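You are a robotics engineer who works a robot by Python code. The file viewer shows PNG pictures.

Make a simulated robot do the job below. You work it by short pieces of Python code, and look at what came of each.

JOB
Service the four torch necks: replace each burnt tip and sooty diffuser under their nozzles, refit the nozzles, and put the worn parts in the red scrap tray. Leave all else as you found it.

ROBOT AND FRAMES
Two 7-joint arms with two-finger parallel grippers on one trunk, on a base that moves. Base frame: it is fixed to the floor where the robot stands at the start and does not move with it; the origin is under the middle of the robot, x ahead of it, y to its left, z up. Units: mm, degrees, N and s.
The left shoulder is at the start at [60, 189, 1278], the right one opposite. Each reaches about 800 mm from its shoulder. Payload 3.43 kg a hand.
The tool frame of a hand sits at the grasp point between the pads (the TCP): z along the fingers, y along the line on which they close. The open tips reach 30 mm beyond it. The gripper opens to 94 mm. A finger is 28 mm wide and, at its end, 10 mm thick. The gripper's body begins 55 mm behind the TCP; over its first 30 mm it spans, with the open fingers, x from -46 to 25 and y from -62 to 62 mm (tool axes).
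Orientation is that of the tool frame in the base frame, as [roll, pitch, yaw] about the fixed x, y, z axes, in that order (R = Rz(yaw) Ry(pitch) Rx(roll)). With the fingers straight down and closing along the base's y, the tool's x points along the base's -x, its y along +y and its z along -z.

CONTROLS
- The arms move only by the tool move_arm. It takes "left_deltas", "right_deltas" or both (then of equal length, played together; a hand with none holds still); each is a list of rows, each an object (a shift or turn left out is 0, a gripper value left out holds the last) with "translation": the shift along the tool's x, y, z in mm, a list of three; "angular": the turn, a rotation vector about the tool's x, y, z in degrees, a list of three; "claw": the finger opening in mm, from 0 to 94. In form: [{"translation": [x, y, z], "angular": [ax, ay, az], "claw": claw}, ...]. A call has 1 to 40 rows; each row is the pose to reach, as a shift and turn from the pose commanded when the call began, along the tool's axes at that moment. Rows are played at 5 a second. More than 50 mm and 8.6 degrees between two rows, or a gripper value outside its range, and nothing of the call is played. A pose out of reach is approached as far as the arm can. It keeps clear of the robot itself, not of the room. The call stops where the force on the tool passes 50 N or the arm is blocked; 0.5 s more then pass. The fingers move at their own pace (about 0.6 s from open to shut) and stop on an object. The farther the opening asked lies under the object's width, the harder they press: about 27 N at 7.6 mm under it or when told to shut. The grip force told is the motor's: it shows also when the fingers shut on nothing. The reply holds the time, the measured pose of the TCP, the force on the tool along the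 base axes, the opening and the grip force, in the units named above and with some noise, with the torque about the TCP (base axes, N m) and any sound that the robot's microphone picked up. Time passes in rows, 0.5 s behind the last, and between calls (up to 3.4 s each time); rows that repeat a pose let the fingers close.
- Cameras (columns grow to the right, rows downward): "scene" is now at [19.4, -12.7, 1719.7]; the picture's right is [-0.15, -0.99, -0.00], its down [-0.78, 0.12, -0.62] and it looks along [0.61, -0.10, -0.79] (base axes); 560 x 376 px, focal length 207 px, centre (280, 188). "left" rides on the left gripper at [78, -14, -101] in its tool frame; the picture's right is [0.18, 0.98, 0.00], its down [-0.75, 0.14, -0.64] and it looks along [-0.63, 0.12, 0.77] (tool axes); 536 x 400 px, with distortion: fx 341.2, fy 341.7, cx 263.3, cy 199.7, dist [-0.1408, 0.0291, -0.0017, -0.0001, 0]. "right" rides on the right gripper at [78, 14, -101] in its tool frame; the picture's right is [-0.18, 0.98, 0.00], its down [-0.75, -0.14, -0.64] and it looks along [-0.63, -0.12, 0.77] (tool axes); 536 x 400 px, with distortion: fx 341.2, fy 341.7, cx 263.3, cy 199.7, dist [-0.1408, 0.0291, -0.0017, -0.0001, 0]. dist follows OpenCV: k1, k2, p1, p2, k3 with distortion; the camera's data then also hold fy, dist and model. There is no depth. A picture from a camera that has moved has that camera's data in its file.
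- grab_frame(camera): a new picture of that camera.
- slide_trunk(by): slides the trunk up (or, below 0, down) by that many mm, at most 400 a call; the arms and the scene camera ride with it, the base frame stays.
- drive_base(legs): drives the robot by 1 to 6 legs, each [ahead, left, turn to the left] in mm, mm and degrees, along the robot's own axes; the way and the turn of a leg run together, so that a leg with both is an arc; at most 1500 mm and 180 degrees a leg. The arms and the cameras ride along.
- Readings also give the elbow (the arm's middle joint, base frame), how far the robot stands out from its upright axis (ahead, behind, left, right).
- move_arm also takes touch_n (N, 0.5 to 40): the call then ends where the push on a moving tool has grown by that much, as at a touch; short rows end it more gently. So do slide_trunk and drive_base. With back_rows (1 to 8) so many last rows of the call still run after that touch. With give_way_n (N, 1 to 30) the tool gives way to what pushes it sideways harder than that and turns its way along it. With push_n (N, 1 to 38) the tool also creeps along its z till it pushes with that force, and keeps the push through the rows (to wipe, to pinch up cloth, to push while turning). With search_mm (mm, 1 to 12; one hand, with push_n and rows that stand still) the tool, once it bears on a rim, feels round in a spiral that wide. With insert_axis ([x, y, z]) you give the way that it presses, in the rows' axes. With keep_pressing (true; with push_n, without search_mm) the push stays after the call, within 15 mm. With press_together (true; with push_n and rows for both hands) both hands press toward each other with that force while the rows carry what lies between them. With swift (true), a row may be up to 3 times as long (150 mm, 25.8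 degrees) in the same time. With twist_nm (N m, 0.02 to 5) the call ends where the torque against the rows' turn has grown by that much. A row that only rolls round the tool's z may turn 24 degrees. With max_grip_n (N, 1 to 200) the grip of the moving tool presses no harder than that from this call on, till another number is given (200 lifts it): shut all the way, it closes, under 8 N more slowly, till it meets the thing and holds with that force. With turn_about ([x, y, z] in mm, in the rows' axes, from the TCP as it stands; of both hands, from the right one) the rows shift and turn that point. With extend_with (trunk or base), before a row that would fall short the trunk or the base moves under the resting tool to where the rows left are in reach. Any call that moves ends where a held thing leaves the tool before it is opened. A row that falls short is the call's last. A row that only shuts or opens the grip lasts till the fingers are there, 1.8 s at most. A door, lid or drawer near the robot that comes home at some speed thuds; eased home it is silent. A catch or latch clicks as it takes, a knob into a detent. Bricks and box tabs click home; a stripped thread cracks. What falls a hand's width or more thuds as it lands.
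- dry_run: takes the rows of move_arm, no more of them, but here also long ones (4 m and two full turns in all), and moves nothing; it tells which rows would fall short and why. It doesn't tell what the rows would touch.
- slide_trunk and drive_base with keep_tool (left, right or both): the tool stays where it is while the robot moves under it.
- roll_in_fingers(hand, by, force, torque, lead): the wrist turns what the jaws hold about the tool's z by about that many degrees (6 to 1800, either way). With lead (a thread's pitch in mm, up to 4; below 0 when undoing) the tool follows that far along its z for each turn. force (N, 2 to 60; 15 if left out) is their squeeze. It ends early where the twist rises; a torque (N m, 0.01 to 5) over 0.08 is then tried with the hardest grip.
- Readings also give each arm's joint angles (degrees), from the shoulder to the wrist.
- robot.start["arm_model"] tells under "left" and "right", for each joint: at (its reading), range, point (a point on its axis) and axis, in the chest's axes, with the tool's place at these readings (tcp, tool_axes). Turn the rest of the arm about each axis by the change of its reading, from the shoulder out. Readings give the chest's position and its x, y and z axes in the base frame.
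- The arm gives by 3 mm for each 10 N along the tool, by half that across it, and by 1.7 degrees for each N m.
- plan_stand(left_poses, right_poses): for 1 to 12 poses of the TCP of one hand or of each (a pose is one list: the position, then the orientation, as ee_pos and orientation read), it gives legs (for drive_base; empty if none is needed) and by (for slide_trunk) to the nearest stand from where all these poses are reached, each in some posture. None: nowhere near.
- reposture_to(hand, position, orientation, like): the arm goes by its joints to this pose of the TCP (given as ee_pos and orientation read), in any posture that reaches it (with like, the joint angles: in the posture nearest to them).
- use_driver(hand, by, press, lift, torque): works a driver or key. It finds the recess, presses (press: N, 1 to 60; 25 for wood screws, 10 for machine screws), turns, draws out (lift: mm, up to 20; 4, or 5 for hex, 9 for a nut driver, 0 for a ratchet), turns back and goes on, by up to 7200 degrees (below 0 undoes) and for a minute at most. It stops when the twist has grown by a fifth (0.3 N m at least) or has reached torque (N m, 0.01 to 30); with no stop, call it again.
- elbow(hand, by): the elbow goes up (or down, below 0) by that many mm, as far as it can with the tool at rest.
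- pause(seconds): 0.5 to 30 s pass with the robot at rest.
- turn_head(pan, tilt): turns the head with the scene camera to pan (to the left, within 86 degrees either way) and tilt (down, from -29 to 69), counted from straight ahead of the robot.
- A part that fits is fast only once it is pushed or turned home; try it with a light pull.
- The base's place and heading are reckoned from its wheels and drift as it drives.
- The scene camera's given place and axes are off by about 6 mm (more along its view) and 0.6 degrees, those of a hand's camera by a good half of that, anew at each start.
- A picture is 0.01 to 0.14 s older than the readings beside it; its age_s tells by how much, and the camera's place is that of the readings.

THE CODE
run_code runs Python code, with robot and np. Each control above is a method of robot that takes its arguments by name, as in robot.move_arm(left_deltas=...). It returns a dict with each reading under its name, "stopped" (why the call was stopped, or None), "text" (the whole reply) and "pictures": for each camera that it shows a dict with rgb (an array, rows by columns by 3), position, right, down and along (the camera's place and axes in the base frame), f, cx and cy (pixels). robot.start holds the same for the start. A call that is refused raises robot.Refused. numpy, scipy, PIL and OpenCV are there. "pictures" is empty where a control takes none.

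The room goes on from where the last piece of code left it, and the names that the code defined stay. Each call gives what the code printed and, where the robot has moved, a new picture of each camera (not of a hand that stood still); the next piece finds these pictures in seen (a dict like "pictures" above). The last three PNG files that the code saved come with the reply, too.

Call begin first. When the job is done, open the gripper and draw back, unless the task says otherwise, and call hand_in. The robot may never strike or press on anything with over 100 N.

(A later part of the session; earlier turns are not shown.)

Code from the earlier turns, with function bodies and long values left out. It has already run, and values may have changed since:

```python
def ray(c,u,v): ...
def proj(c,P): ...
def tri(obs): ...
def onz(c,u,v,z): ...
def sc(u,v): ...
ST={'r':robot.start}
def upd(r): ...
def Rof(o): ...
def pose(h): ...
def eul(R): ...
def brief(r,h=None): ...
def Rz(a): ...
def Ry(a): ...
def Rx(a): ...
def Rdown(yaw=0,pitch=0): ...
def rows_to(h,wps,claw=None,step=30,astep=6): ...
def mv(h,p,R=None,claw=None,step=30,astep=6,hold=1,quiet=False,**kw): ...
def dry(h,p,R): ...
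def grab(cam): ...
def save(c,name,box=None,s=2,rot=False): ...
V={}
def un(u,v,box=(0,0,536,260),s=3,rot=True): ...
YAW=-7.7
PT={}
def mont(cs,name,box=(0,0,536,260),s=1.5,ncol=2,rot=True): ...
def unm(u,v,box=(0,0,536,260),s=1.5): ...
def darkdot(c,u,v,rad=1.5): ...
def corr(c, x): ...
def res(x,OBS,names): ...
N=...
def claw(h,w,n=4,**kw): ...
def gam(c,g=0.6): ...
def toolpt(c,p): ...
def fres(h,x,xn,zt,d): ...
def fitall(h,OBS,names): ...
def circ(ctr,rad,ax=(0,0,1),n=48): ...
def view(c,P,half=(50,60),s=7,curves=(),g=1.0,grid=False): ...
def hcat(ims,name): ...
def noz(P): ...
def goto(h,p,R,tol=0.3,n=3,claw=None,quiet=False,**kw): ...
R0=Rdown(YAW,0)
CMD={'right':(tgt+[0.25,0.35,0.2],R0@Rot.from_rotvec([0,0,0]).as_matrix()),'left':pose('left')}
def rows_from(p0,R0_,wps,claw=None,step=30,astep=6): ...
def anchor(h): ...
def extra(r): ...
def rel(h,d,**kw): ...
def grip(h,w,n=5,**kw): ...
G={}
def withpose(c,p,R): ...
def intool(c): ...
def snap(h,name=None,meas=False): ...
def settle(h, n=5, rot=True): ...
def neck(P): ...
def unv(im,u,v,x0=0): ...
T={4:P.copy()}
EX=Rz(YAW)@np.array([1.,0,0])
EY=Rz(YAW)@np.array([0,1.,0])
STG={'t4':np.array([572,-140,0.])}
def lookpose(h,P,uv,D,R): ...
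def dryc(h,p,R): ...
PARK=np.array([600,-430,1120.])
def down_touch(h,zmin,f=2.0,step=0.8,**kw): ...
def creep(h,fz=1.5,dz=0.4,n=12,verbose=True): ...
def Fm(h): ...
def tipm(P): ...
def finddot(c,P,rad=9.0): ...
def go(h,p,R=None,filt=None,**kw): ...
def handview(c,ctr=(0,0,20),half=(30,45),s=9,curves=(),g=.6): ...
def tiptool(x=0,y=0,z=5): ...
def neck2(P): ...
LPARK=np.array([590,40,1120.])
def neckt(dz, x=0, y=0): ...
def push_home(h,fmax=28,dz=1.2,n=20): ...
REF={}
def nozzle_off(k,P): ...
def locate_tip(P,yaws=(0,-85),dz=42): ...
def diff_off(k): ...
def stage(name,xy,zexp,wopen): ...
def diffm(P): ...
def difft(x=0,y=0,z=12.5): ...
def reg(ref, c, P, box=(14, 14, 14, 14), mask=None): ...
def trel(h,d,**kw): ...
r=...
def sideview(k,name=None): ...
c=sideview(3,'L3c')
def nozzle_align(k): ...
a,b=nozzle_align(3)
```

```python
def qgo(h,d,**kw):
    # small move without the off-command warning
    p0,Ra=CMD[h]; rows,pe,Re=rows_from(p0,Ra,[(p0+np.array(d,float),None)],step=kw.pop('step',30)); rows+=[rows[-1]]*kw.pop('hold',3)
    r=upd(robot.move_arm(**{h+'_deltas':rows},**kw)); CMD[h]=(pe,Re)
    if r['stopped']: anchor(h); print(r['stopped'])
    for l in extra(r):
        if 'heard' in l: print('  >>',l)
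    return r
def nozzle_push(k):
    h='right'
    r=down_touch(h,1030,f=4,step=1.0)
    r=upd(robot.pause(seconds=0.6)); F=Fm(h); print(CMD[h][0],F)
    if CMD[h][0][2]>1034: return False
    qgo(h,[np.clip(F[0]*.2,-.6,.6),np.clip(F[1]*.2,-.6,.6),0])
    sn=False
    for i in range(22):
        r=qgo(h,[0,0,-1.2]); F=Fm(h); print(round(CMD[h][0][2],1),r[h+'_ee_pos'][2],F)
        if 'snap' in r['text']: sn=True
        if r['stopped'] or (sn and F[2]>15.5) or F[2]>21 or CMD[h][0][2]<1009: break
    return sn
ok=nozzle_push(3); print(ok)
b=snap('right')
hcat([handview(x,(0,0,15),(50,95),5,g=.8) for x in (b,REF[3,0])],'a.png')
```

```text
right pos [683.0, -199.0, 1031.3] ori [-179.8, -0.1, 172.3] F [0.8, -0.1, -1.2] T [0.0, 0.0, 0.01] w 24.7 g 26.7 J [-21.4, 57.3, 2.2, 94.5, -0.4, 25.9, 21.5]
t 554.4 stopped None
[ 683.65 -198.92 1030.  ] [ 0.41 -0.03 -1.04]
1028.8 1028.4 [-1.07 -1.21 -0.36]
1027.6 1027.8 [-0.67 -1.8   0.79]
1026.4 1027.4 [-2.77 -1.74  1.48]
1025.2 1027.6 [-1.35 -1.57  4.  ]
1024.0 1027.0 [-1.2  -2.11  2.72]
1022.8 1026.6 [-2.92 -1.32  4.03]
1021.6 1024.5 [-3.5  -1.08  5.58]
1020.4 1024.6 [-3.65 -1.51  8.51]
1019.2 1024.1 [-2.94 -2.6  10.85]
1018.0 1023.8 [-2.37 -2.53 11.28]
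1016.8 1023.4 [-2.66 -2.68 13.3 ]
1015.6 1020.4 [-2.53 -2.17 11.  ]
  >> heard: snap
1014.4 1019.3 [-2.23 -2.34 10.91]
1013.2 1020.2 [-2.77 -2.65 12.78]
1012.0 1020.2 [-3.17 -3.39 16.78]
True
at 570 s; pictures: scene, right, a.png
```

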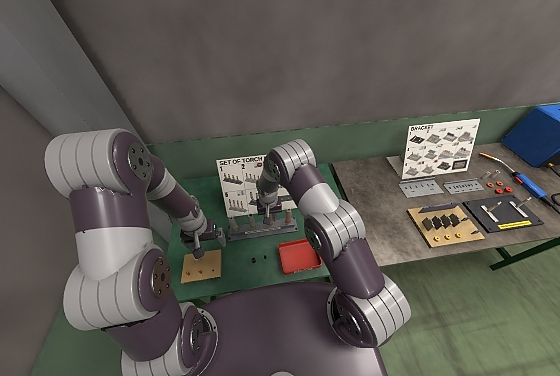

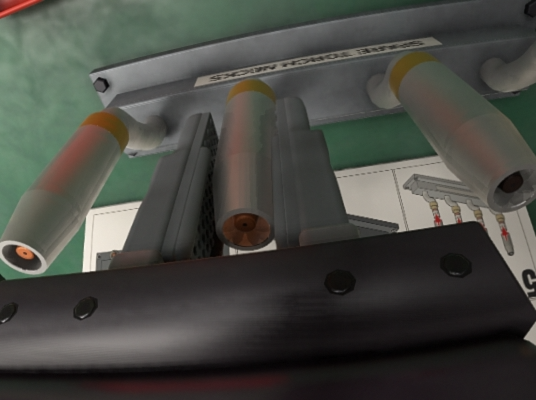

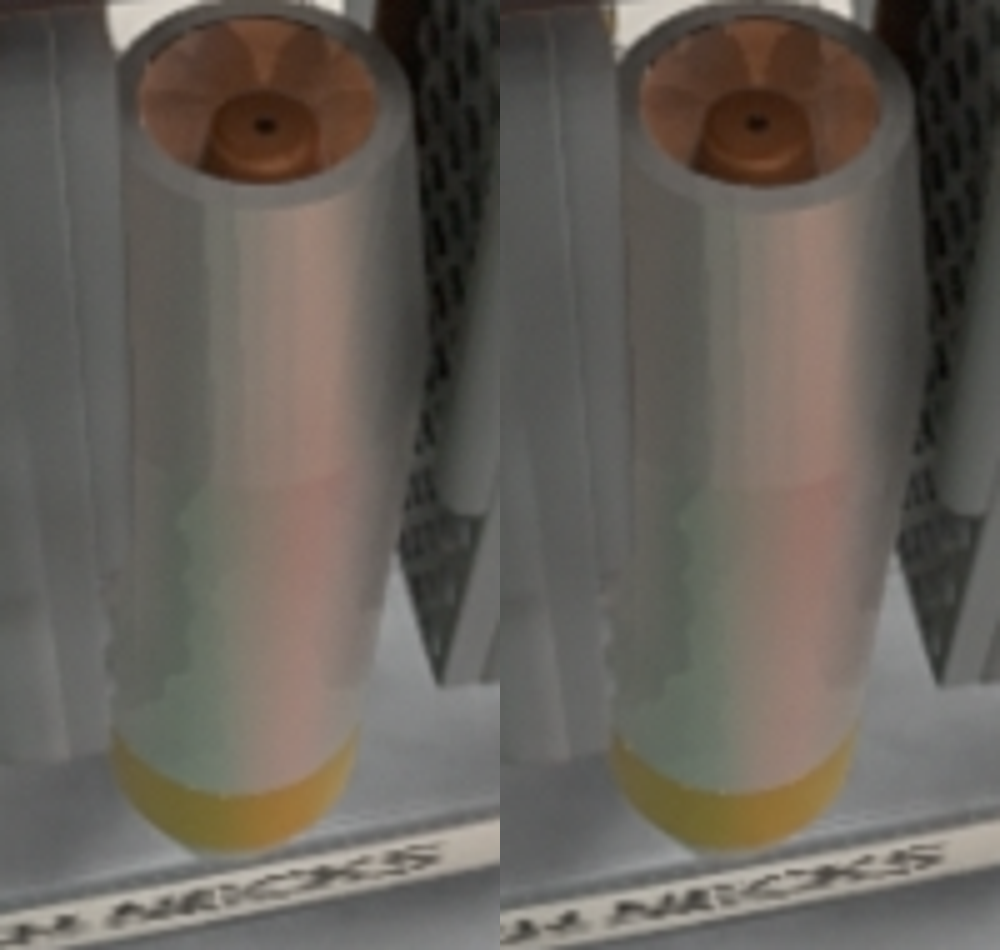

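```python
def nozzle_release():
    h='right'
    qgo(h,[0,0,5.5],step=2,hold=4); print(Fm(h))
    for i in range(6):
        qgo(h,[0,0,0.8],hold=4); print(CMD[h][0],Fm(h))
        if Fm(h)[2]<-3.5: break
    qgo(h,[0,0,-1.3],hold=4); print(Fm(h))
    grip(h,46,n=4)
    p=CMD[h][0].copy(); p[2]=1090
    go(h,p,None,step=12,filt=False)
nozzle_release()
N[2]=N[3]+80*EY
go('right',N[2]+[0,0,45],R0)
settle('right',4)
go('right',N[2]+[0,0,45],R0)
b=snap('right')
def noz(P): return [circ(P,9),circ(P,7),circ(P-[0,0,22],12.4),circ(P-[0,0,72],12.4)]
im=view(b,N[2]-[0,0,30],(45,60),8,noz(N[2]),g=.8); hcat([im],'a.png')
```

```text
[-3.58 -1.36  5.01]
[ 683.73 -198.93 1018.3 ] [-1.64 -2.03  2.23]
[ 683.73 -198.93 1019.1 ] [-2.43 -1.   -0.03]
[ 683.73 -198.93 1019.9 ] [-2.43 -0.4  -2.6 ]
[ 683.73 -198.93 1020.7 ] [-2.53 -0.71 -5.53]
[-1.18 -1.65 -3.63]
right pos [684.1, -198.8, 1019.6] ori [180.0, 0.1, 172.3] F [-0.1, 0.4, 0.5] T [0.0, 0.0, -0.02] w 45.9 g 0.1 J [-21.3, 58.7, 2.8, 93.3, 0.0, 25.0, 21.0]
t 578.1 stopped None
right pos [682.3, -199.2, 1090.0] ori [180.0, 0.1, 172.3] F [0.1, -0.2, 0.4] T [0.01, 0.04, 0.0] w 45.9 g 0.1 J [-21.2, 49.1, 1.1, 97.9, 0.0, 31.8, 20.9]
t 580.0 stopped None
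right pos [694.0, -120.9, 1088.9] ori [180.0, 0.1, 172.3] F [0.3, 0.1, -0.2] T [0.02, 0.04, -0.02] w 45.9 g 0.1 J [-30.3, 54.4, -0.9, 88.4, -0.1, 38.0, 30.1]
t 581.3 stopped None
settle [ 692.4  -120.4  1088.65] [179.95   0.1  172.2 ] [0.41 0.41 0.46]
right pos [692.9, -120.0, 1088.2] ori [180.0, 0.1, 172.3] F [0.4, 0.6, -0.7] T [-0.01, 0.01, 0.0] w 45.9 g 0.1 J [-30.3, 54.4, -0.4, 88.1, 0.0, 37.8, 30.0]
t 585.5 stopped None
at 586 s; pictures: scene, right, a.png
```

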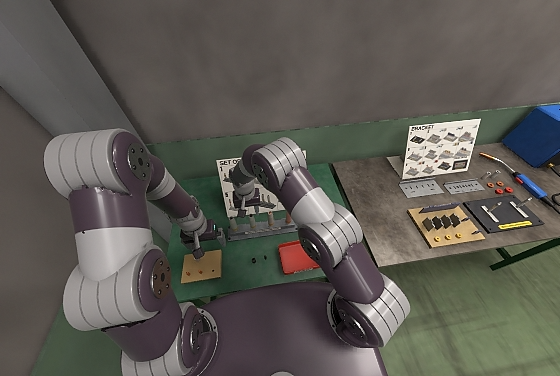

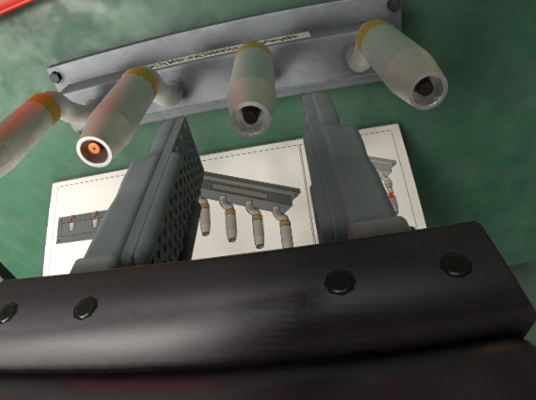

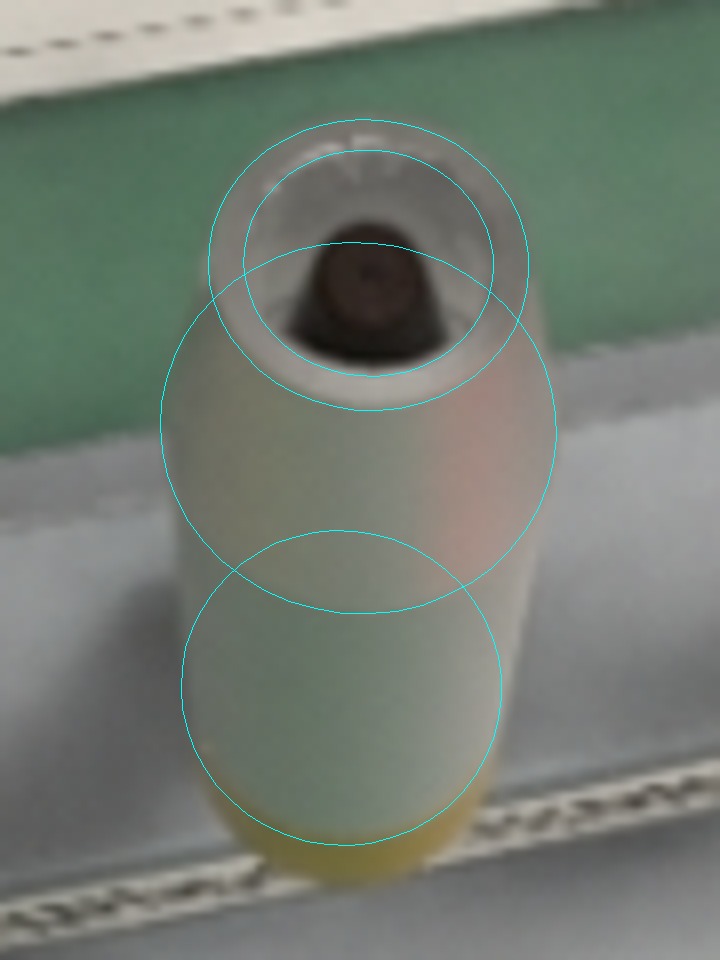

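```python
N[2]=N[2]+[0.3,-0.1,0]
ok=nozzle_off(2,N[2]); print(ok)
hcat([handview(REF[2,dz],(0,0,60),(45,60),6,g=.8) for dz in (0,48,80) if (2,dz) in REF],'a.png')
```

```text
right pos [692.3, -119.1, 1018.8] ori [180.0, 0.0, 172.3] F [0.2, -0.1, -0.6] T [0.02, 0.02, 0.02] w 43.7 g 0.1 J [-30.4, 62.9, 2.3, 83.0, 0.0, 31.8, 30.1]
t 590.2 stopped None
right pos [692.1, -118.7, 1017.0] ori [-179.8, -0.2, 172.3] F [-1.5, -2.7, 0.7] T [-0.06, -0.01, -0.06] w 25.1 g 27.0 J [-30.4, 63.0, 2.2, 83.0, -0.1, 32.0, 30.3]
t 592.0 stopped None
side force [-0.14 -1.49  0.08]
1020.0 [692.1, -118.7, 1017.0] [-0.22 -2.5  -2.58]
  !! off command by [-1.27  1.46 -5.  ]
1022.0 [692.3, -118.6, 1017.0] [-1.38 -2.74 -6.89]
  !! off command by [-1.27  1.36 -6.6 ]
1024.0 [692.3, -118.7, 1017.4] [ -2.37  -1.11 -13.06]
  !! off command by [-1.37 -0.64 -4.4 ]
1026.0 [692.2, -120.7, 1021.6] [ -1.74  -2.14 -12.92]
  >> ['heard: pop']
1028.0 [693.6, -118.4, 1027.0] [-4.36 -2.39 -1.23]
right pos [692.8, -119.2, 1048.0] ori [-179.9, -0.2, 172.4] F [-1.1, -0.5, -0.7] T [-0.02, 0.08, 0.02] w 25.1 g 26.8 J [-30.4, 59.2, 1.6, 84.7, 0.0, 34.7, 30.1]
t 599.6 stopped None
right pos [693.8, -118.1, 1065.8] ori [-179.9, -0.2, 172.4] F [-0.2, -0.2, -0.6] T [0.0, -0.03, 0.01] w 25.1 g 26.9 J [-30.4, 56.7, 1.3, 85.9, 0.0, 36.2, 30.2]
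t 601.7 stopped None
right pos [694.0, -118.4, 1096.4] ori [-179.9, -0.2, 172.4] F [-0.1, -0.1, -1.1] T [0.0, -0.04, 0.0] w 25.1 g 27.4 J [-30.5, 53.0, 0.4, 87.3, 0.0, 39.4, 30.2]
t 604.4 stopped None
right pos [694.0, -119.2, 1121.7] ori [-179.9, -0.2, 172.4] F [-0.1, 0.4, -1.6] T [0.0, 0.01, 0.01] w 25.1 g 27.0 J [-30.5, 50.3, -0.4, 88.0, 0.0, 42.2, 30.2]
t 606.2 stopped None
True
at 606 s; pictures: scene, right, a.png
```

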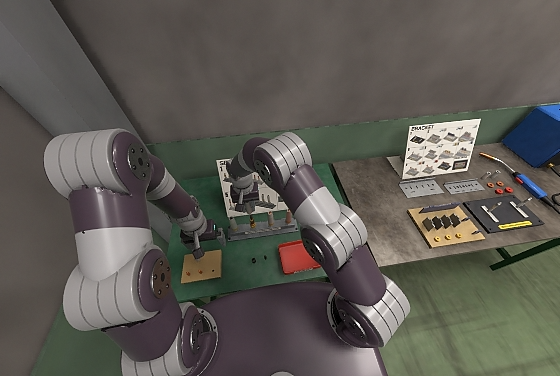

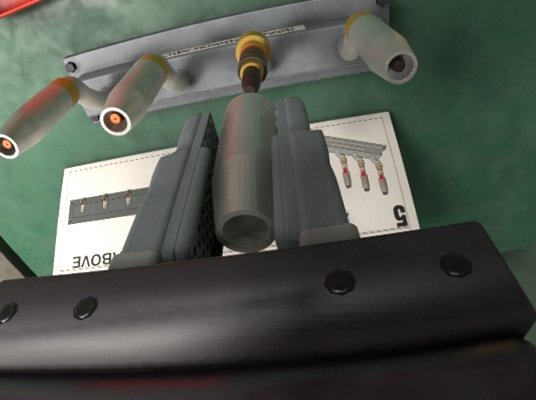

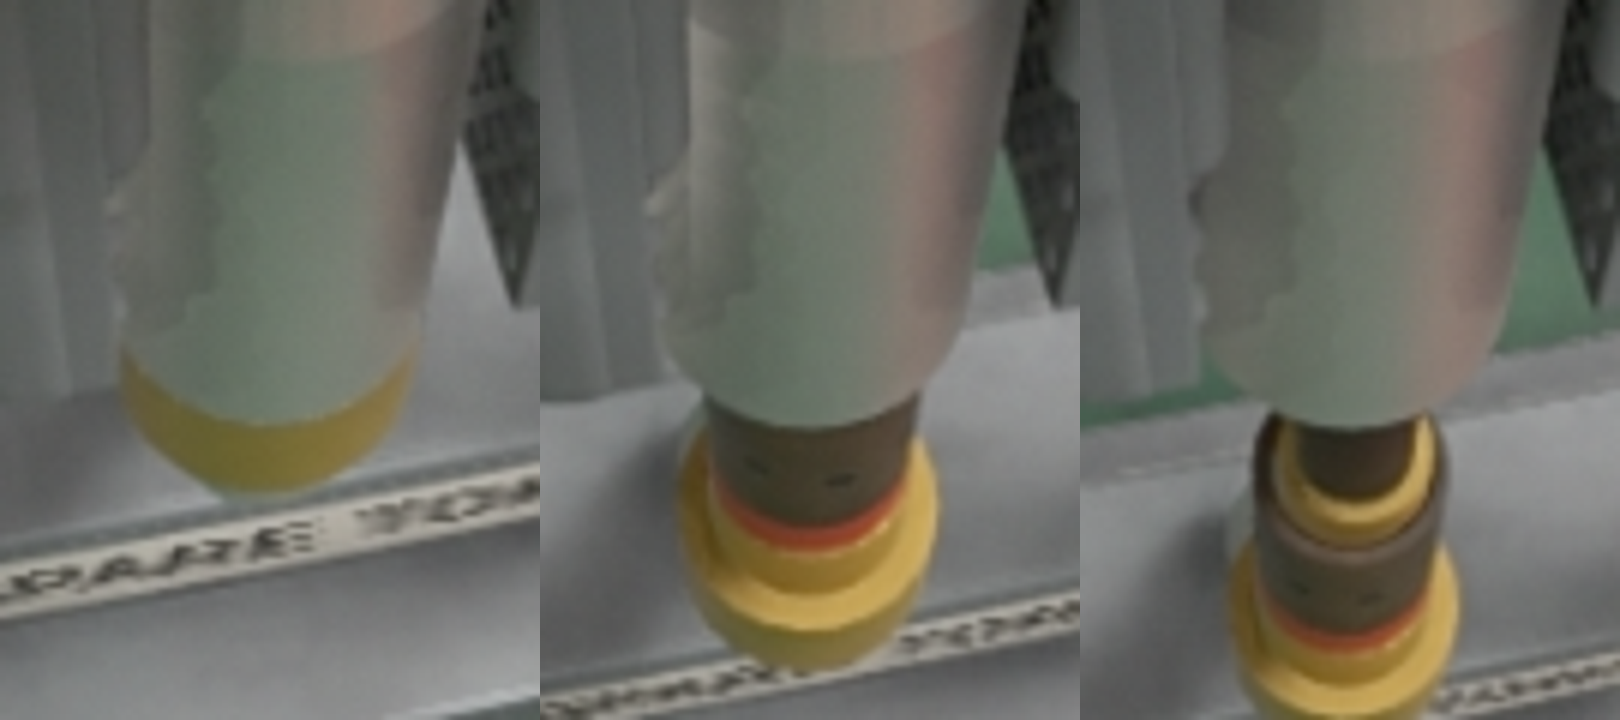

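```python
go('right',PARK,R0)
T[2]=T[3]+80*EY
go('left',T[2]+[-30,0,65],R0,claw=36)
go('left',T[2]+[0,0,50],R0)
settle('left',4)
cs=[]
for yw in (-85,0):
    go('left',T[2]+[0,0,42],Rdown(YAW+yw,0),astep=8,quiet=True,filt=False); cs.append(snap('left'))
ims=[view(c,T[2]-[0,0,35],(28,48),10,neck(T[2])+neck2(T[2])[-2:],g=.6) for c in cs]
hcat(ims,'a.png')
```

```text
right pos [600.5, -430.1, 1119.4] ori [-179.9, -0.2, 172.4] F [-0.1, 0.0, -1.0] T [0.0, -0.02, 0.02] w 25.1 g 26.4 J [12.7, 33.0, 9.9, 111.5, -0.3, 25.6, -12.7]
t 609.1 stopped None
left pos [667.7, -118.4, 1102.9] ori [180.0, -0.1, 172.5] F [-0.4, 0.5, 0.3] T [0.02, -0.01, 0.02] w 48.4 g 0.2 J [-20.2, 39.1, 10.2, 101.5, -0.2, 29.2, 20.8]
t 611.2 stopped None
left pos [695.2, -117.5, 1090.6] ori [179.7, 0.3, 172.4] F [0.1, 0.3, 0.0] T [0.0, 0.02, -0.03] w 35.5 g 0.1 J [-18.4, 44.4, 9.1, 95.1, -0.5, 31.1, 19.3]
t 612.7 stopped None
settle [ 695.48 -118.22 1089.75] [179.88   0.   172.35] [1.02 0.45 0.27]
at 623 s; pictures: scene, right, left, a.png
```

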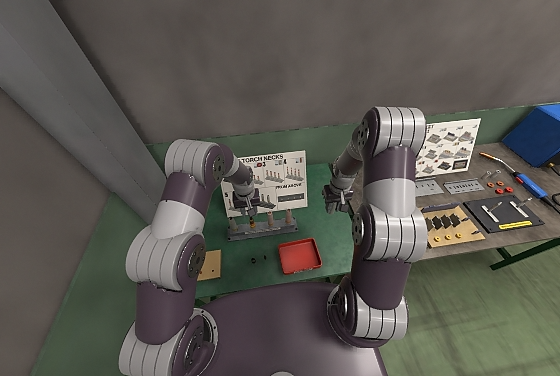

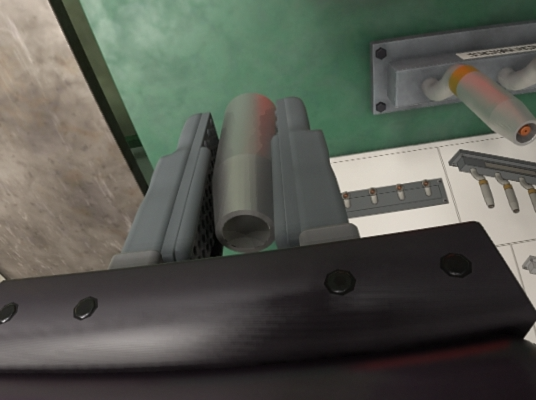

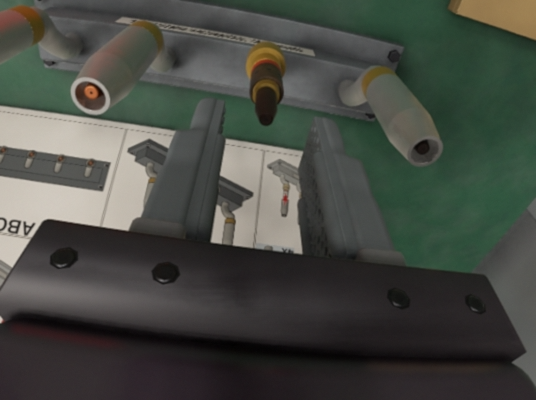

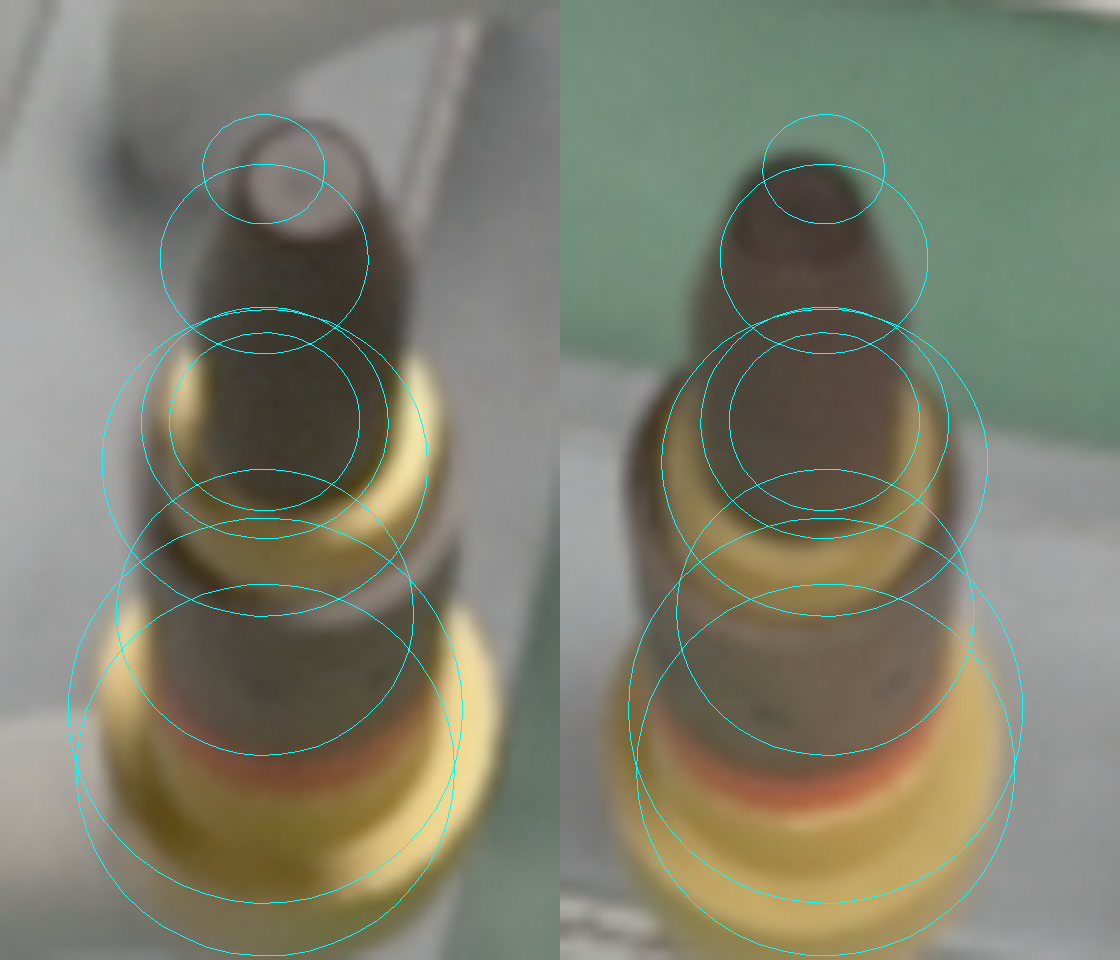

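```python
Q,e=tri([(cs[0],*unv(ims[0],304,183)),(cs[1],*unv(ims[1],798,213,560))]); print(Q,e)
T[2]=np.array([Q[0],Q[1],1040.4])
def tip_off(k):
    h='left'; P=T[k]
    go(h,P+[0,0,42],R0,claw=24,quiet=True,filt=False)
    r=go(h,P+[0,0,5],R0,step=5,touch_n=5,filt=False)
    if r['stopped']: return False
    grip(h,0,n=8,max_grip_n=25); print('side force',Fm(h))
    if not 7<ST['r'][h+'_width']<11.5: return False
    REF['t',k,0]=snap(h)
    for dz in (3,14,37):
        r=go(h,P+[0,0,5+dz],R0,step=2,touch_n=6,filt=False)
        if r['stopped']: return False
        REF['t',k,dz]=snap(h)
    rel(h,[0,0,20],filt=False)
    return True
ok=tip_off(2); print(ok)
if ok: ok=stage('t2',(586,-36),891.3,26); print(ok)
hcat([handview(REF['t',2,dz],(0,0,40),(30,55),7,g=.6,curves=tiptool()) for dz in (0,14,37)]+[view(V['Stt2'],STG['t2']-[0,0,25],(50,50),5,g=.6)],'a.png')
```

```text
[ 693.1  -118.65 1040.68] [0.3, 0.3]
left pos [692.4, -119.8, 1045.1] ori [-179.9, 0.3, 172.2] F [0.0, 0.9, -0.4] T [0.03, 0.05, -0.05] w 24.3 g 0.1 J [-18.8, 48.1, 14.3, 90.7, -0.3, 26.5, 19.4]
t 626.2 stopped None
left pos [692.6, -119.6, 1045.3] ori [180.0, 0.2, 172.2] F [-0.9, -0.3, 0.6] T [0.02, -0.01, 0.02] w 9.5 g 27.0 J [-18.7, 48.1, 14.2, 90.7, -0.3, 26.7, 19.4]
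t 628.2 stopped None
side force [-0.1  -0.1  -0.09]
left pos [692.7, -120.7, 1048.9] ori [-179.9, 0.2, 172.2] F [-0.6, -1.3, 0.1] T [-0.04, 0.02, 0.03] w 9.5 g 26.8 J [-18.7, 47.7, 14.2, 90.9, -0.2, 26.9, 19.2]
t 629.7 stopped None
left pos [693.6, -120.0, 1060.2] ori [180.0, 0.2, 172.2] F [1.1, 0.0, -0.5] T [0.01, -0.02, 0.02] w 9.5 g 26.4 J [-18.7, 46.2, 13.8, 91.6, -0.3, 28.1, 19.4]
t 632.0 stopped None
left pos [693.4, -119.7, 1082.2] ori [180.0, 0.2, 172.2] F [0.8, 0.2, -0.7] T [0.02, 0.01, 0.01] w 9.5 g 26.7 J [-18.7, 43.2, 13.1, 92.9, -0.3, 30.5, 19.3]
t 635.5 stopped None
left pos [693.9, -119.5, 1101.4] ori [180.0, 0.2, 172.2] F [0.6, 0.3, -0.6] T [0.01, 0.03, -0.01] w 9.5 g 26.7 J [-18.7, 40.8, 12.4, 93.8, -0.3, 32.7, 19.3]
t 636.9 stopped None
True
left pos [586.7, -34.7, 891.9] ori [179.9, 0.0, 172.3] F [-1.3, -0.1, 1.0] T [0.01, 0.0, 0.0] w 9.5 g 27.3 J [-13.5, 62.5, 28.2, 96.9, 0.3, -7.7, 13.5]
t 646.6 stopped stopped in row 14 (left hand): the force on the tool changed by as much as was asked; the commanded pose now lies on the row's line, as far along as the tool got
  >> ["stopped in row 14 (left hand): the force on the tool changed by as much as was asked; the commanded pose now lies on the row's line, as far along as the tool got"]
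891.6 [586.7, -35.0, 891.7] [0.2 0.7 2.1] [0.05, -0.03, 0.01]
[586.  -36.  891.6] [0.39 0.46 1.76]
left pos [585.9, -37.7, 891.3] ori [179.9, 0.0, 172.3] F [0.2, 0.6, 0.7] T [-0.03, 0.02, 0.0] w 14.6 g 0.2 J [-13.7, 62.5, 28.2, 96.9, 0.7, -7.6, 13.4]
t 649.1 stopped None
left pos [586.0, -37.6, 890.9] ori [179.8, -0.1, 172.3] F [0.9, -0.1, 0.9] T [-0.01, 0.01, 0.02] w 26.6 g 0.2 J [-13.7, 62.6, 28.1, 96.8, 0.9, -7.5, 13.2]
t 649.9 stopped None
left pos [587.7, -35.7, 942.5] ori [179.9, -0.1, 172.3] F [0.3, -0.1, 0.6] T [-0.02, 0.01, -0.01] w 26.6 g 0.1 J [-13.5, 52.9, 28.0, 104.5, 1.2, -5.3, 12.7]
t 651.4 stopped None
True
at 652 s; pictures: scene, left, a.png
```

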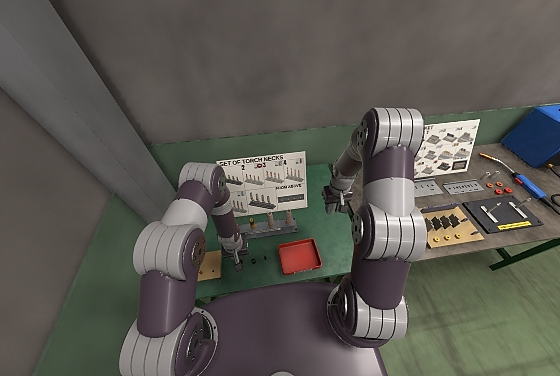

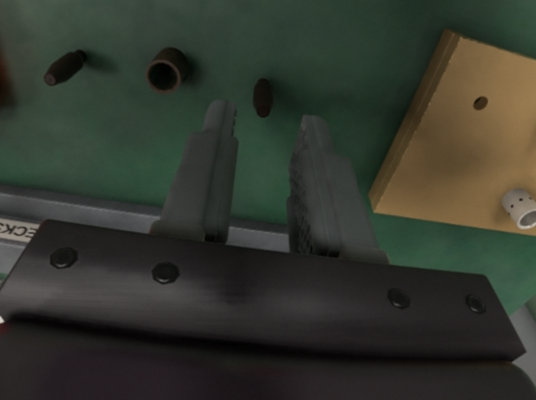

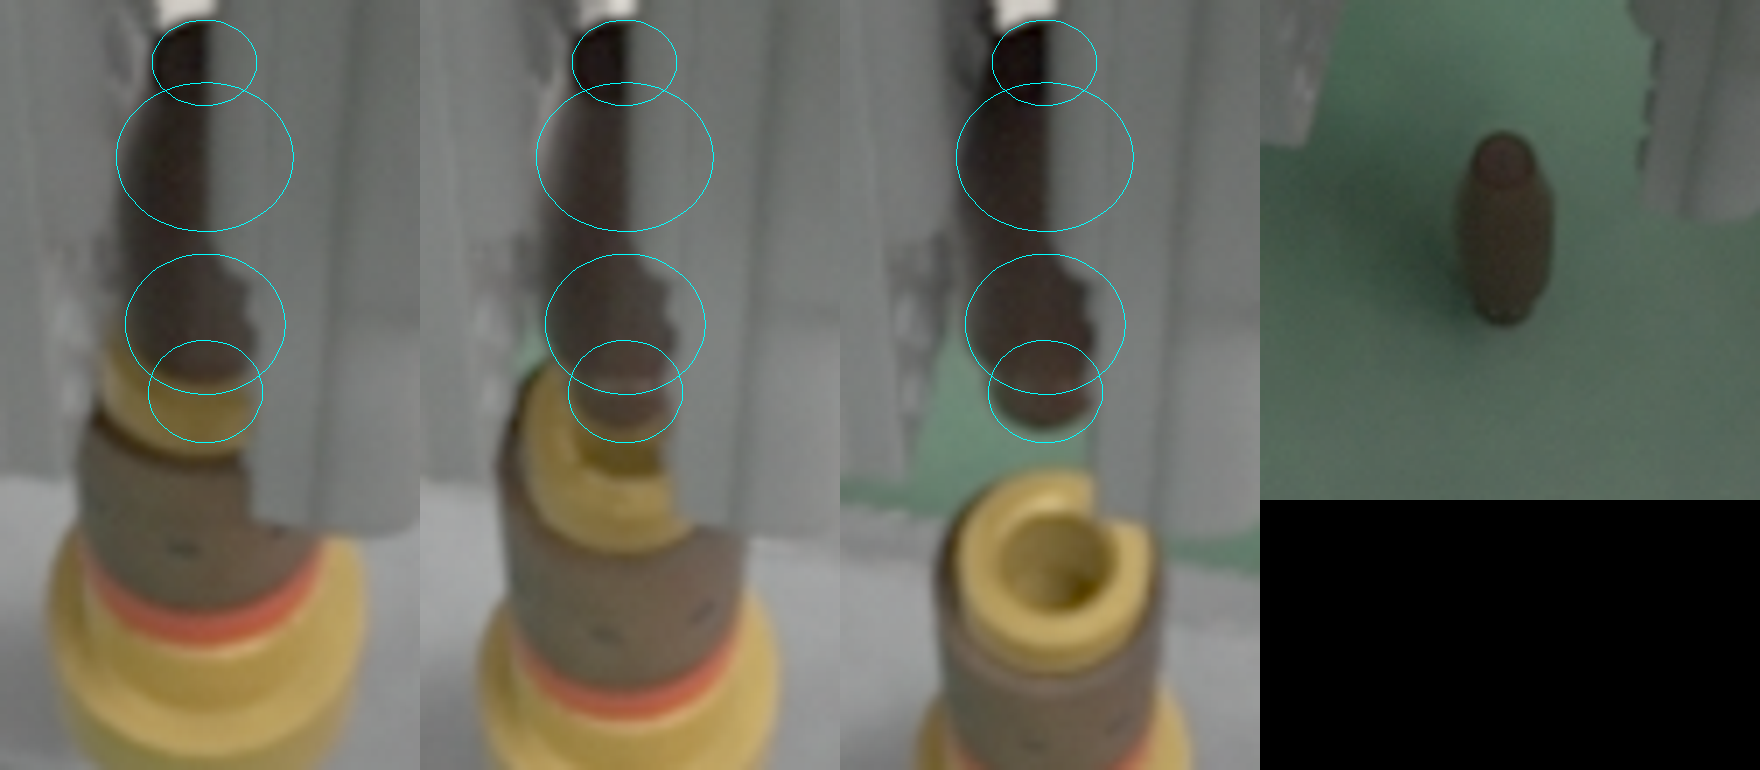

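```python
go('left',[586,-36,1100],R0)
go('left',T[2]+[-10,0,60],R0,claw=34)
settle('left',3)
go('left',T[2]+[0,0,42],R0,filt=False)
a=snap('left'); q=reg(REF['t',2,37],a,np.array([3,0,85.]),(15,15,20,12))
assert np.linalg.norm(q)<4
T[2][:2]=(CMD['left'][0]+R0@(q+[-0.5,-0.3,0]))[:2]; print(T[2])
ok=diff_off(2); print(ok)
if ok: ok=stage('d2',(535,-110),884,30); print(ok)
hcat([handview(REF['d',2,dz],(0,0,35),(30,55),7,g=.6,curves=difft(0,0,14)) for dz in (0,31,60)]+[view(V['Std2'],STG['d2']-[0,0,25],(50,50),5,g=.6)],'a.png')
```

```text
left pos [587.5, -34.7, 1099.8] ori [179.9, 0.0, 172.4] F [-0.7, 0.5, 0.9] T [0.0, -0.02, 0.02] w 26.6 g 0.0 J [-13.3, 24.0, 21.5, 121.2, 0.0, 13.2, 13.6]
t 653.8 stopped None
left pos [682.8, -118.4, 1100.0] ori [179.8, -0.1, 172.4] F [0.3, 0.4, 0.9] T [0.04, -0.01, 0.03] w 34.1 g 0.0 J [-19.2, 40.0, 12.8, 95.9, 0.0, 31.3, 19.5]
t 655.6 stopped None
settle [ 684.   -118.73 1099.97] [-179.87   -0.07  172.3 ] [0.14 0.12 0.19]
left pos [691.7, -117.8, 1082.2] ori [179.9, 0.3, 172.6] F [1.1, 0.1, 0.1] T [-0.03, 0.0, 0.03] w 34.1 g 0.1 J [-18.8, 42.9, 13.3, 93.3, -0.6, 30.2, 19.9]
t 659.3 stopped None
reg px [-1.75  2.88] score 0.926 tool shift [-1.83 -0.64  0.  ]
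[ 695.27 -119.89 1040.4 ]
left pos [694.1, -119.5, 1022.2] ori [179.9, 0.3, 172.6] F [0.1, 0.6, 0.3] T [0.0, -0.03, -0.01] w 34.1 g 0.0 J [-18.8, 51.3, 15.5, 88.2, -0.7, 24.8, 20.0]
t 663.9 stopped None
left pos [694.1, -119.8, 1022.6] ori [179.9, 0.2, 172.4] F [2.2, -1.6, 0.9] T [-0.01, -0.06, 0.03] w 17.7 g 12.7 J [-18.6, 51.2, 15.5, 88.2, 0.0, 24.8, 19.2]
t 666.5 stopped None
side force [ 0.67 -0.57  0.32]
left pos [694.4, -120.3, 1024.8] ori [179.9, 0.1, 172.4] F [0.4, 0.3, 0.1] T [-0.02, 0.02, 0.02] w 17.7 g 13.0 J [-18.7, 51.0, 15.3, 88.2, -0.1, 25.4, 19.2]
t 668.0 stopped None
left pos [695.0, -119.9, 1031.8] ori [179.9, 0.2, 172.4] F [1.5, -1.1, 0.8] T [-0.03, -0.08, 0.01] w 17.7 g 12.9 J [-18.7, 49.9, 15.3, 89.0, -0.1, 25.7, 19.3]
t 669.9 stopped None
left pos [694.2, -119.0, 1053.6] ori [179.9, 0.1, 172.4] F [-0.5, 0.0, -1.1] T [0.01, 0.0, 0.0] w 17.7 g 12.5 J [-18.6, 47.0, 14.6, 90.3, 0.0, 27.9, 19.1]
t 673.3 stopped None
left pos [694.2, -120.8, 1081.3] ori [179.9, 0.1, 172.4] F [-0.4, 0.0, 0.3] T [0.01, 0.01, -0.03] w 17.7 g 12.7 J [-18.7, 43.3, 13.8, 92.1, -0.1, 30.7, 19.2]
t 677.4 stopped None
left pos [694.3, -120.1, 1100.0] ori [179.9, 0.1, 172.4] F [0.0, -0.4, -0.6] T [0.01, 0.0, 0.0] w 17.7 g 12.9 J [-18.6, 41.0, 12.9, 92.8, 0.0, 33.2, 19.1]
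t 678.7 stopped None
True
left pos [535.2, -108.8, 884.7] ori [179.9, 0.1, 172.4] F [-0.4, -0.4, 0.2] T [0.03, -0.03, 0.04] w 17.7 g 13.1 J [-30.9, 60.9, 33.7, 93.5, 0.3, -8.2, 31.1]
t 688.9 stopped stopped in row 15 (left hand): the force on the tool changed by as much as was asked; the commanded pose now lies on the row's line, as far along as the tool got
  >> ["stopped in row 15 (left hand): the force on the tool changed by as much as was asked; the commanded pose now lies on the row's line, as far along as the tool got"]
884.4 [535.2, -108.8, 884.7] [-0.3  0.2  0. ] [-0.02, 0.0, 0.01]
884.1 [535.2, -108.8, 884.7] [-0.8 -0.9  0.4] [-0.02, 0.0, -0.01]
883.8 [535.3, -108.7, 884.7] [-0.9 -0.6  5.4] [-0.05, -0.02, -0.03]
[ 535.  -110.   883.8] [-0.74 -0.57  5.31]
left pos [535.3, -108.6, 884.5] ori [179.9, -0.2, 172.5] F [0.8, 0.2, -0.6] T [0.0, -0.02, 0.0] w 22.5 g 0.1 J [-30.9, 61.0, 33.7, 93.4, 0.4, -8.1, 31.0]
t 693.8 stopped None
left pos [535.5, -108.4, 884.8] ori [179.9, -0.2, 172.5] F [-0.4, -0.1, 0.2] T [-0.02, 0.0, 0.03] w 29.6 g 0.1 J [-30.8, 60.9, 33.6, 93.4, 0.5, -7.9, 30.9]
t 694.6 stopped None
left pos [534.3, -110.1, 934.7] ori [179.9, -0.2, 172.5] F [-0.1, 0.6, 0.8] T [0.0, 0.0, 0.02] w 29.6 g 0.0 J [-31.1, 51.1, 33.7, 101.4, 0.6, -6.2, 31.0]
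t 696.1 stopped None
True
at 697 s; pictures: scene, left, a.png
```

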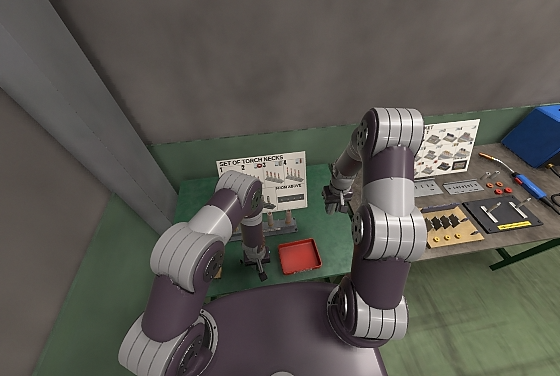

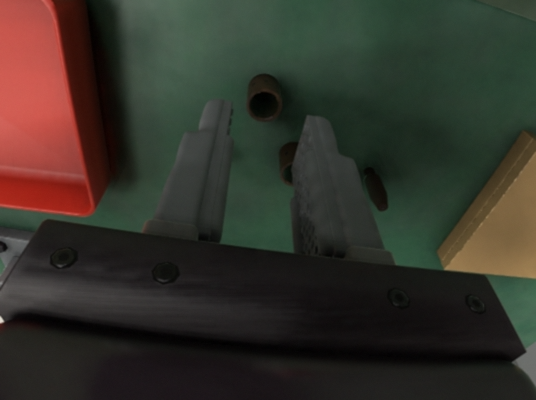

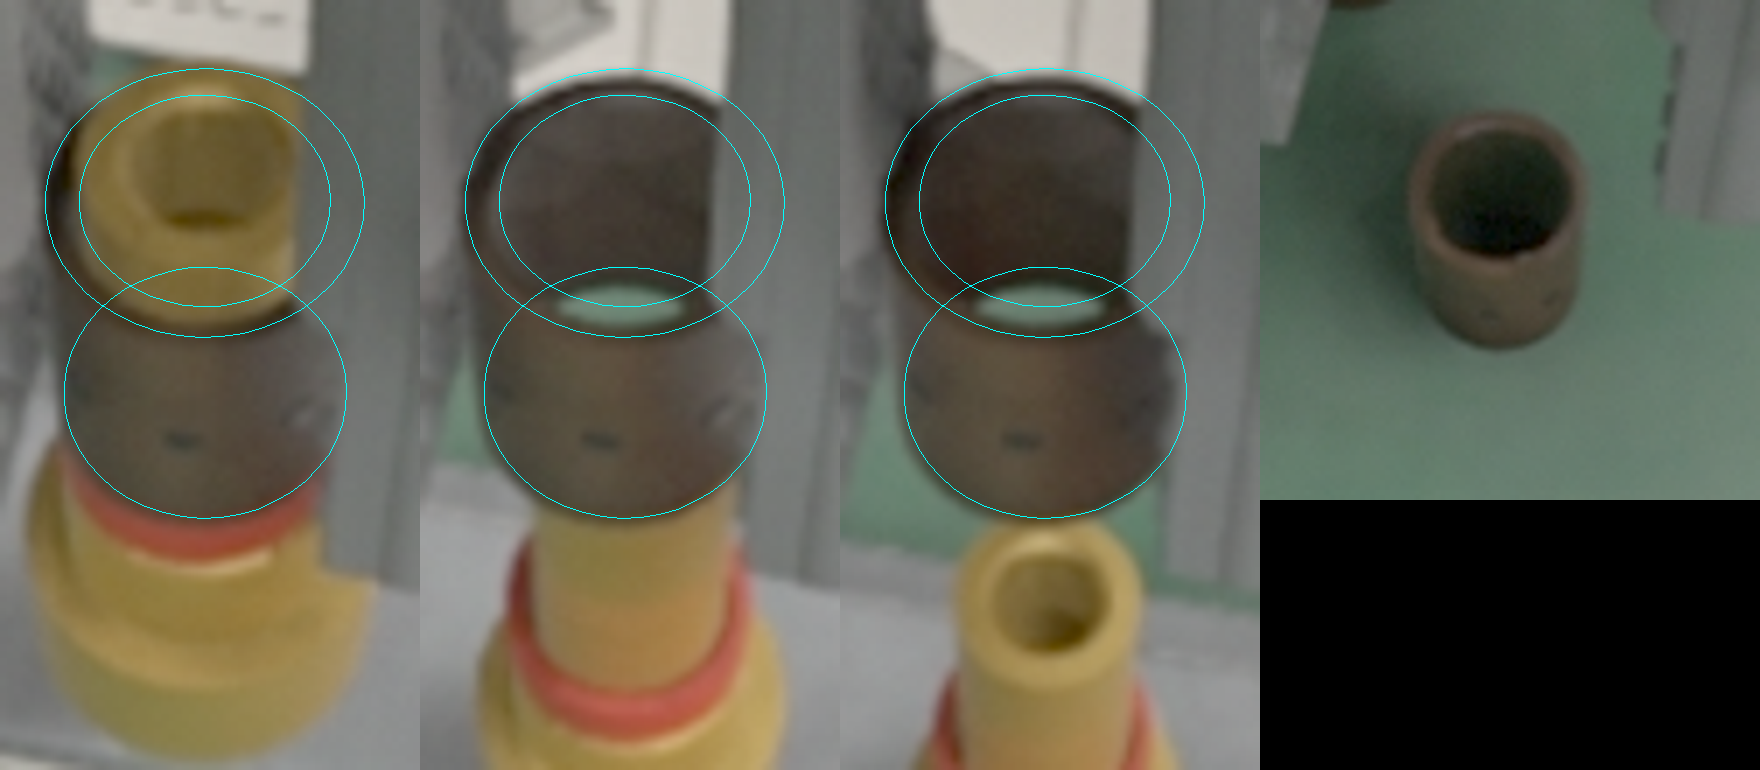

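```python
rel('left',[0,0,30],filt=False)
D=PT['dA']+[0.4,0,0]; D[2]=892
go('left',[570,20,968],R0)
go('left',D+[0,0,60],R0,claw=34)
settle('left',3)
cs=[]
for yw in (-70,0):
    go('left',D+[0,0,48],Rdown(YAW+yw,0),astep=8,filt=False); cs.append(snap('left'))
ims=[view(c,D-[0,0,8],(28,35),10,diffm(D),g=.8) for c in cs]
hcat(ims,'a.png')
```

```text
left pos [535.4, -108.7, 965.7] ori [179.9, -0.2, 172.5] F [-0.2, 0.4, 0.8] T [0.01, 0.01, 0.02] w 29.6 g 0.1 J [-30.9, 45.2, 33.1, 105.8, 0.7, -4.0, 30.7]
t 697.5 stopped None
left pos [569.6, 19.9, 968.9] ori [179.9, -0.2, 172.5] F [0.3, -0.3, 0.9] T [0.01, 0.0, -0.02] w 29.6 g 0.1 J [-3.7, 42.6, 35.9, 109.8, 0.7, -8.3, 3.5]
t 699.9 stopped None
left pos [645.8, 146.6, 951.9] ori [179.9, 0.1, 172.4] F [-1.0, 0.5, 0.0] T [0.02, -0.01, 0.03] w 33.6 g 0.0 J [20.2, 52.1, 27.7, 95.9, -0.2, 4.1, -19.6]
t 701.8 stopped None
settle [647.13 146.3  951.3 ] [179.9    0.07 172.17] [0.31 0.16 0.5 ]
left pos [647.7, 148.7, 941.2] ori [-180.0, 0.2, 102.5] F [-0.1, -0.3, 0.4] T [0.02, 0.01, -0.01] w 33.6 g 0.0 J [20.5, 53.5, 29.4, 92.3, 3.1, 4.7, -93.0]
t 706.8 stopped None
left pos [647.2, 148.4, 940.0] ori [-179.7, -0.2, 172.5] F [0.7, -0.8, -1.1] T [0.0, 0.0, -0.01] w 33.6 g 0.2 J [20.4, 55.9, 24.6, 95.6, 3.4, 4.0, -23.3]
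t 709.5 stopped None
at 710 s; pictures: scene, left, a.png
```

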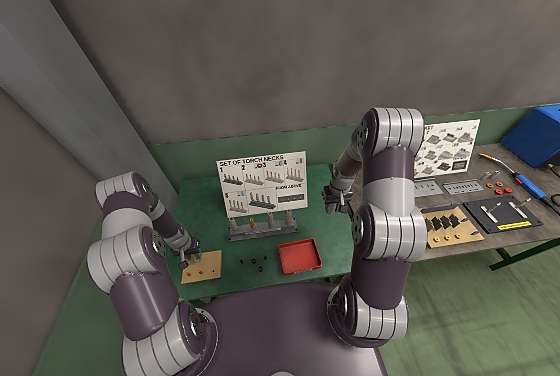

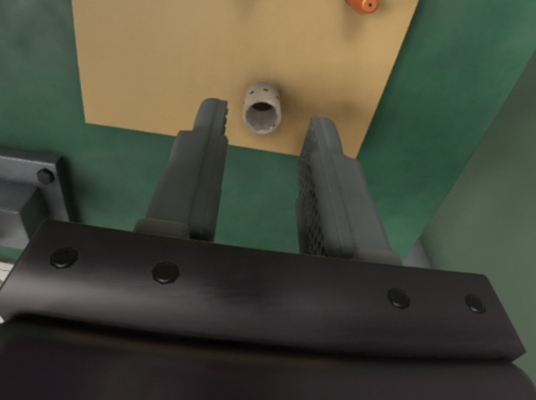

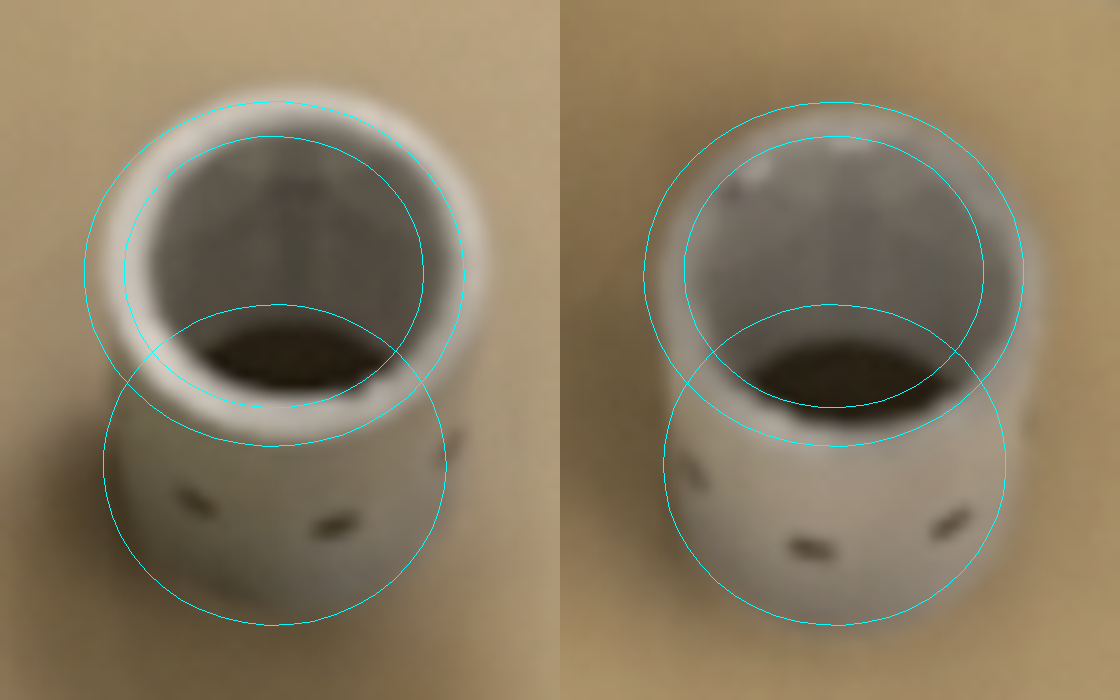

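```python
Q,e=tri([(cs[0],*unv(ims[0],295,257)),(cs[1],*unv(ims[1],851,283,560))]); print(Q,e)
Q[2]=892
go('left',Q+[0,0,48],R0,claw=30,filt=False)
go('left',Q+[0,0,14],R0,step=5,touch_n=4,filt=False)
a=snap('left')
grip('left',0,n=8,max_grip_n=14); print(Fm('left'))
rel('left',[0,0,50],step=8,filt=False)
hn=snap('left')
hcat([handview(x,(0,0,25),(32,45),8,curves=difft(0,0,14),g=.7) for x in (a,hn,REF['d',2,60])],'a.png')
```

```text
[646.79 145.81 892.14] [0.0, 0.0]
left pos [646.3, 147.2, 941.7] ori [-179.7, 0.2, 172.3] F [-0.1, -0.2, 0.1] T [0.02, 0.0, 0.02] w 29.6 g 0.1 J [20.4, 55.1, 26.0, 95.2, 7.1, 3.5, -27.2]
t 710.7 stopped None
left pos [647.2, 148.0, 907.2] ori [-179.6, 0.2, 172.3] F [0.0, 0.6, -0.1] T [0.0, 0.01, 0.03] w 29.6 g 0.2 J [20.4, 60.5, 28.0, 88.7, 9.8, 2.7, -29.9]
t 712.7 stopped None
left pos [647.1, 147.9, 907.7] ori [-179.6, 0.2, 172.3] F [-0.1, 0.5, 0.9] T [0.01, -0.03, -0.03] w 17.4 g 13.0 J [20.4, 60.4, 28.1, 88.8, 9.6, 2.6, -29.8]
t 715.6 stopped None
[ 0.24 -0.05  0.06]
left pos [646.9, 146.5, 956.8] ori [-179.6, 0.2, 172.2] F [-0.1, -0.2, -0.2] T [0.0, 0.01, 0.01] w 17.4 g 13.2 J [20.4, 52.2, 26.0, 97.1, 5.6, 4.6, -25.7]
t 717.6 stopped None
at 718 s; pictures: scene, left, a.png
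```

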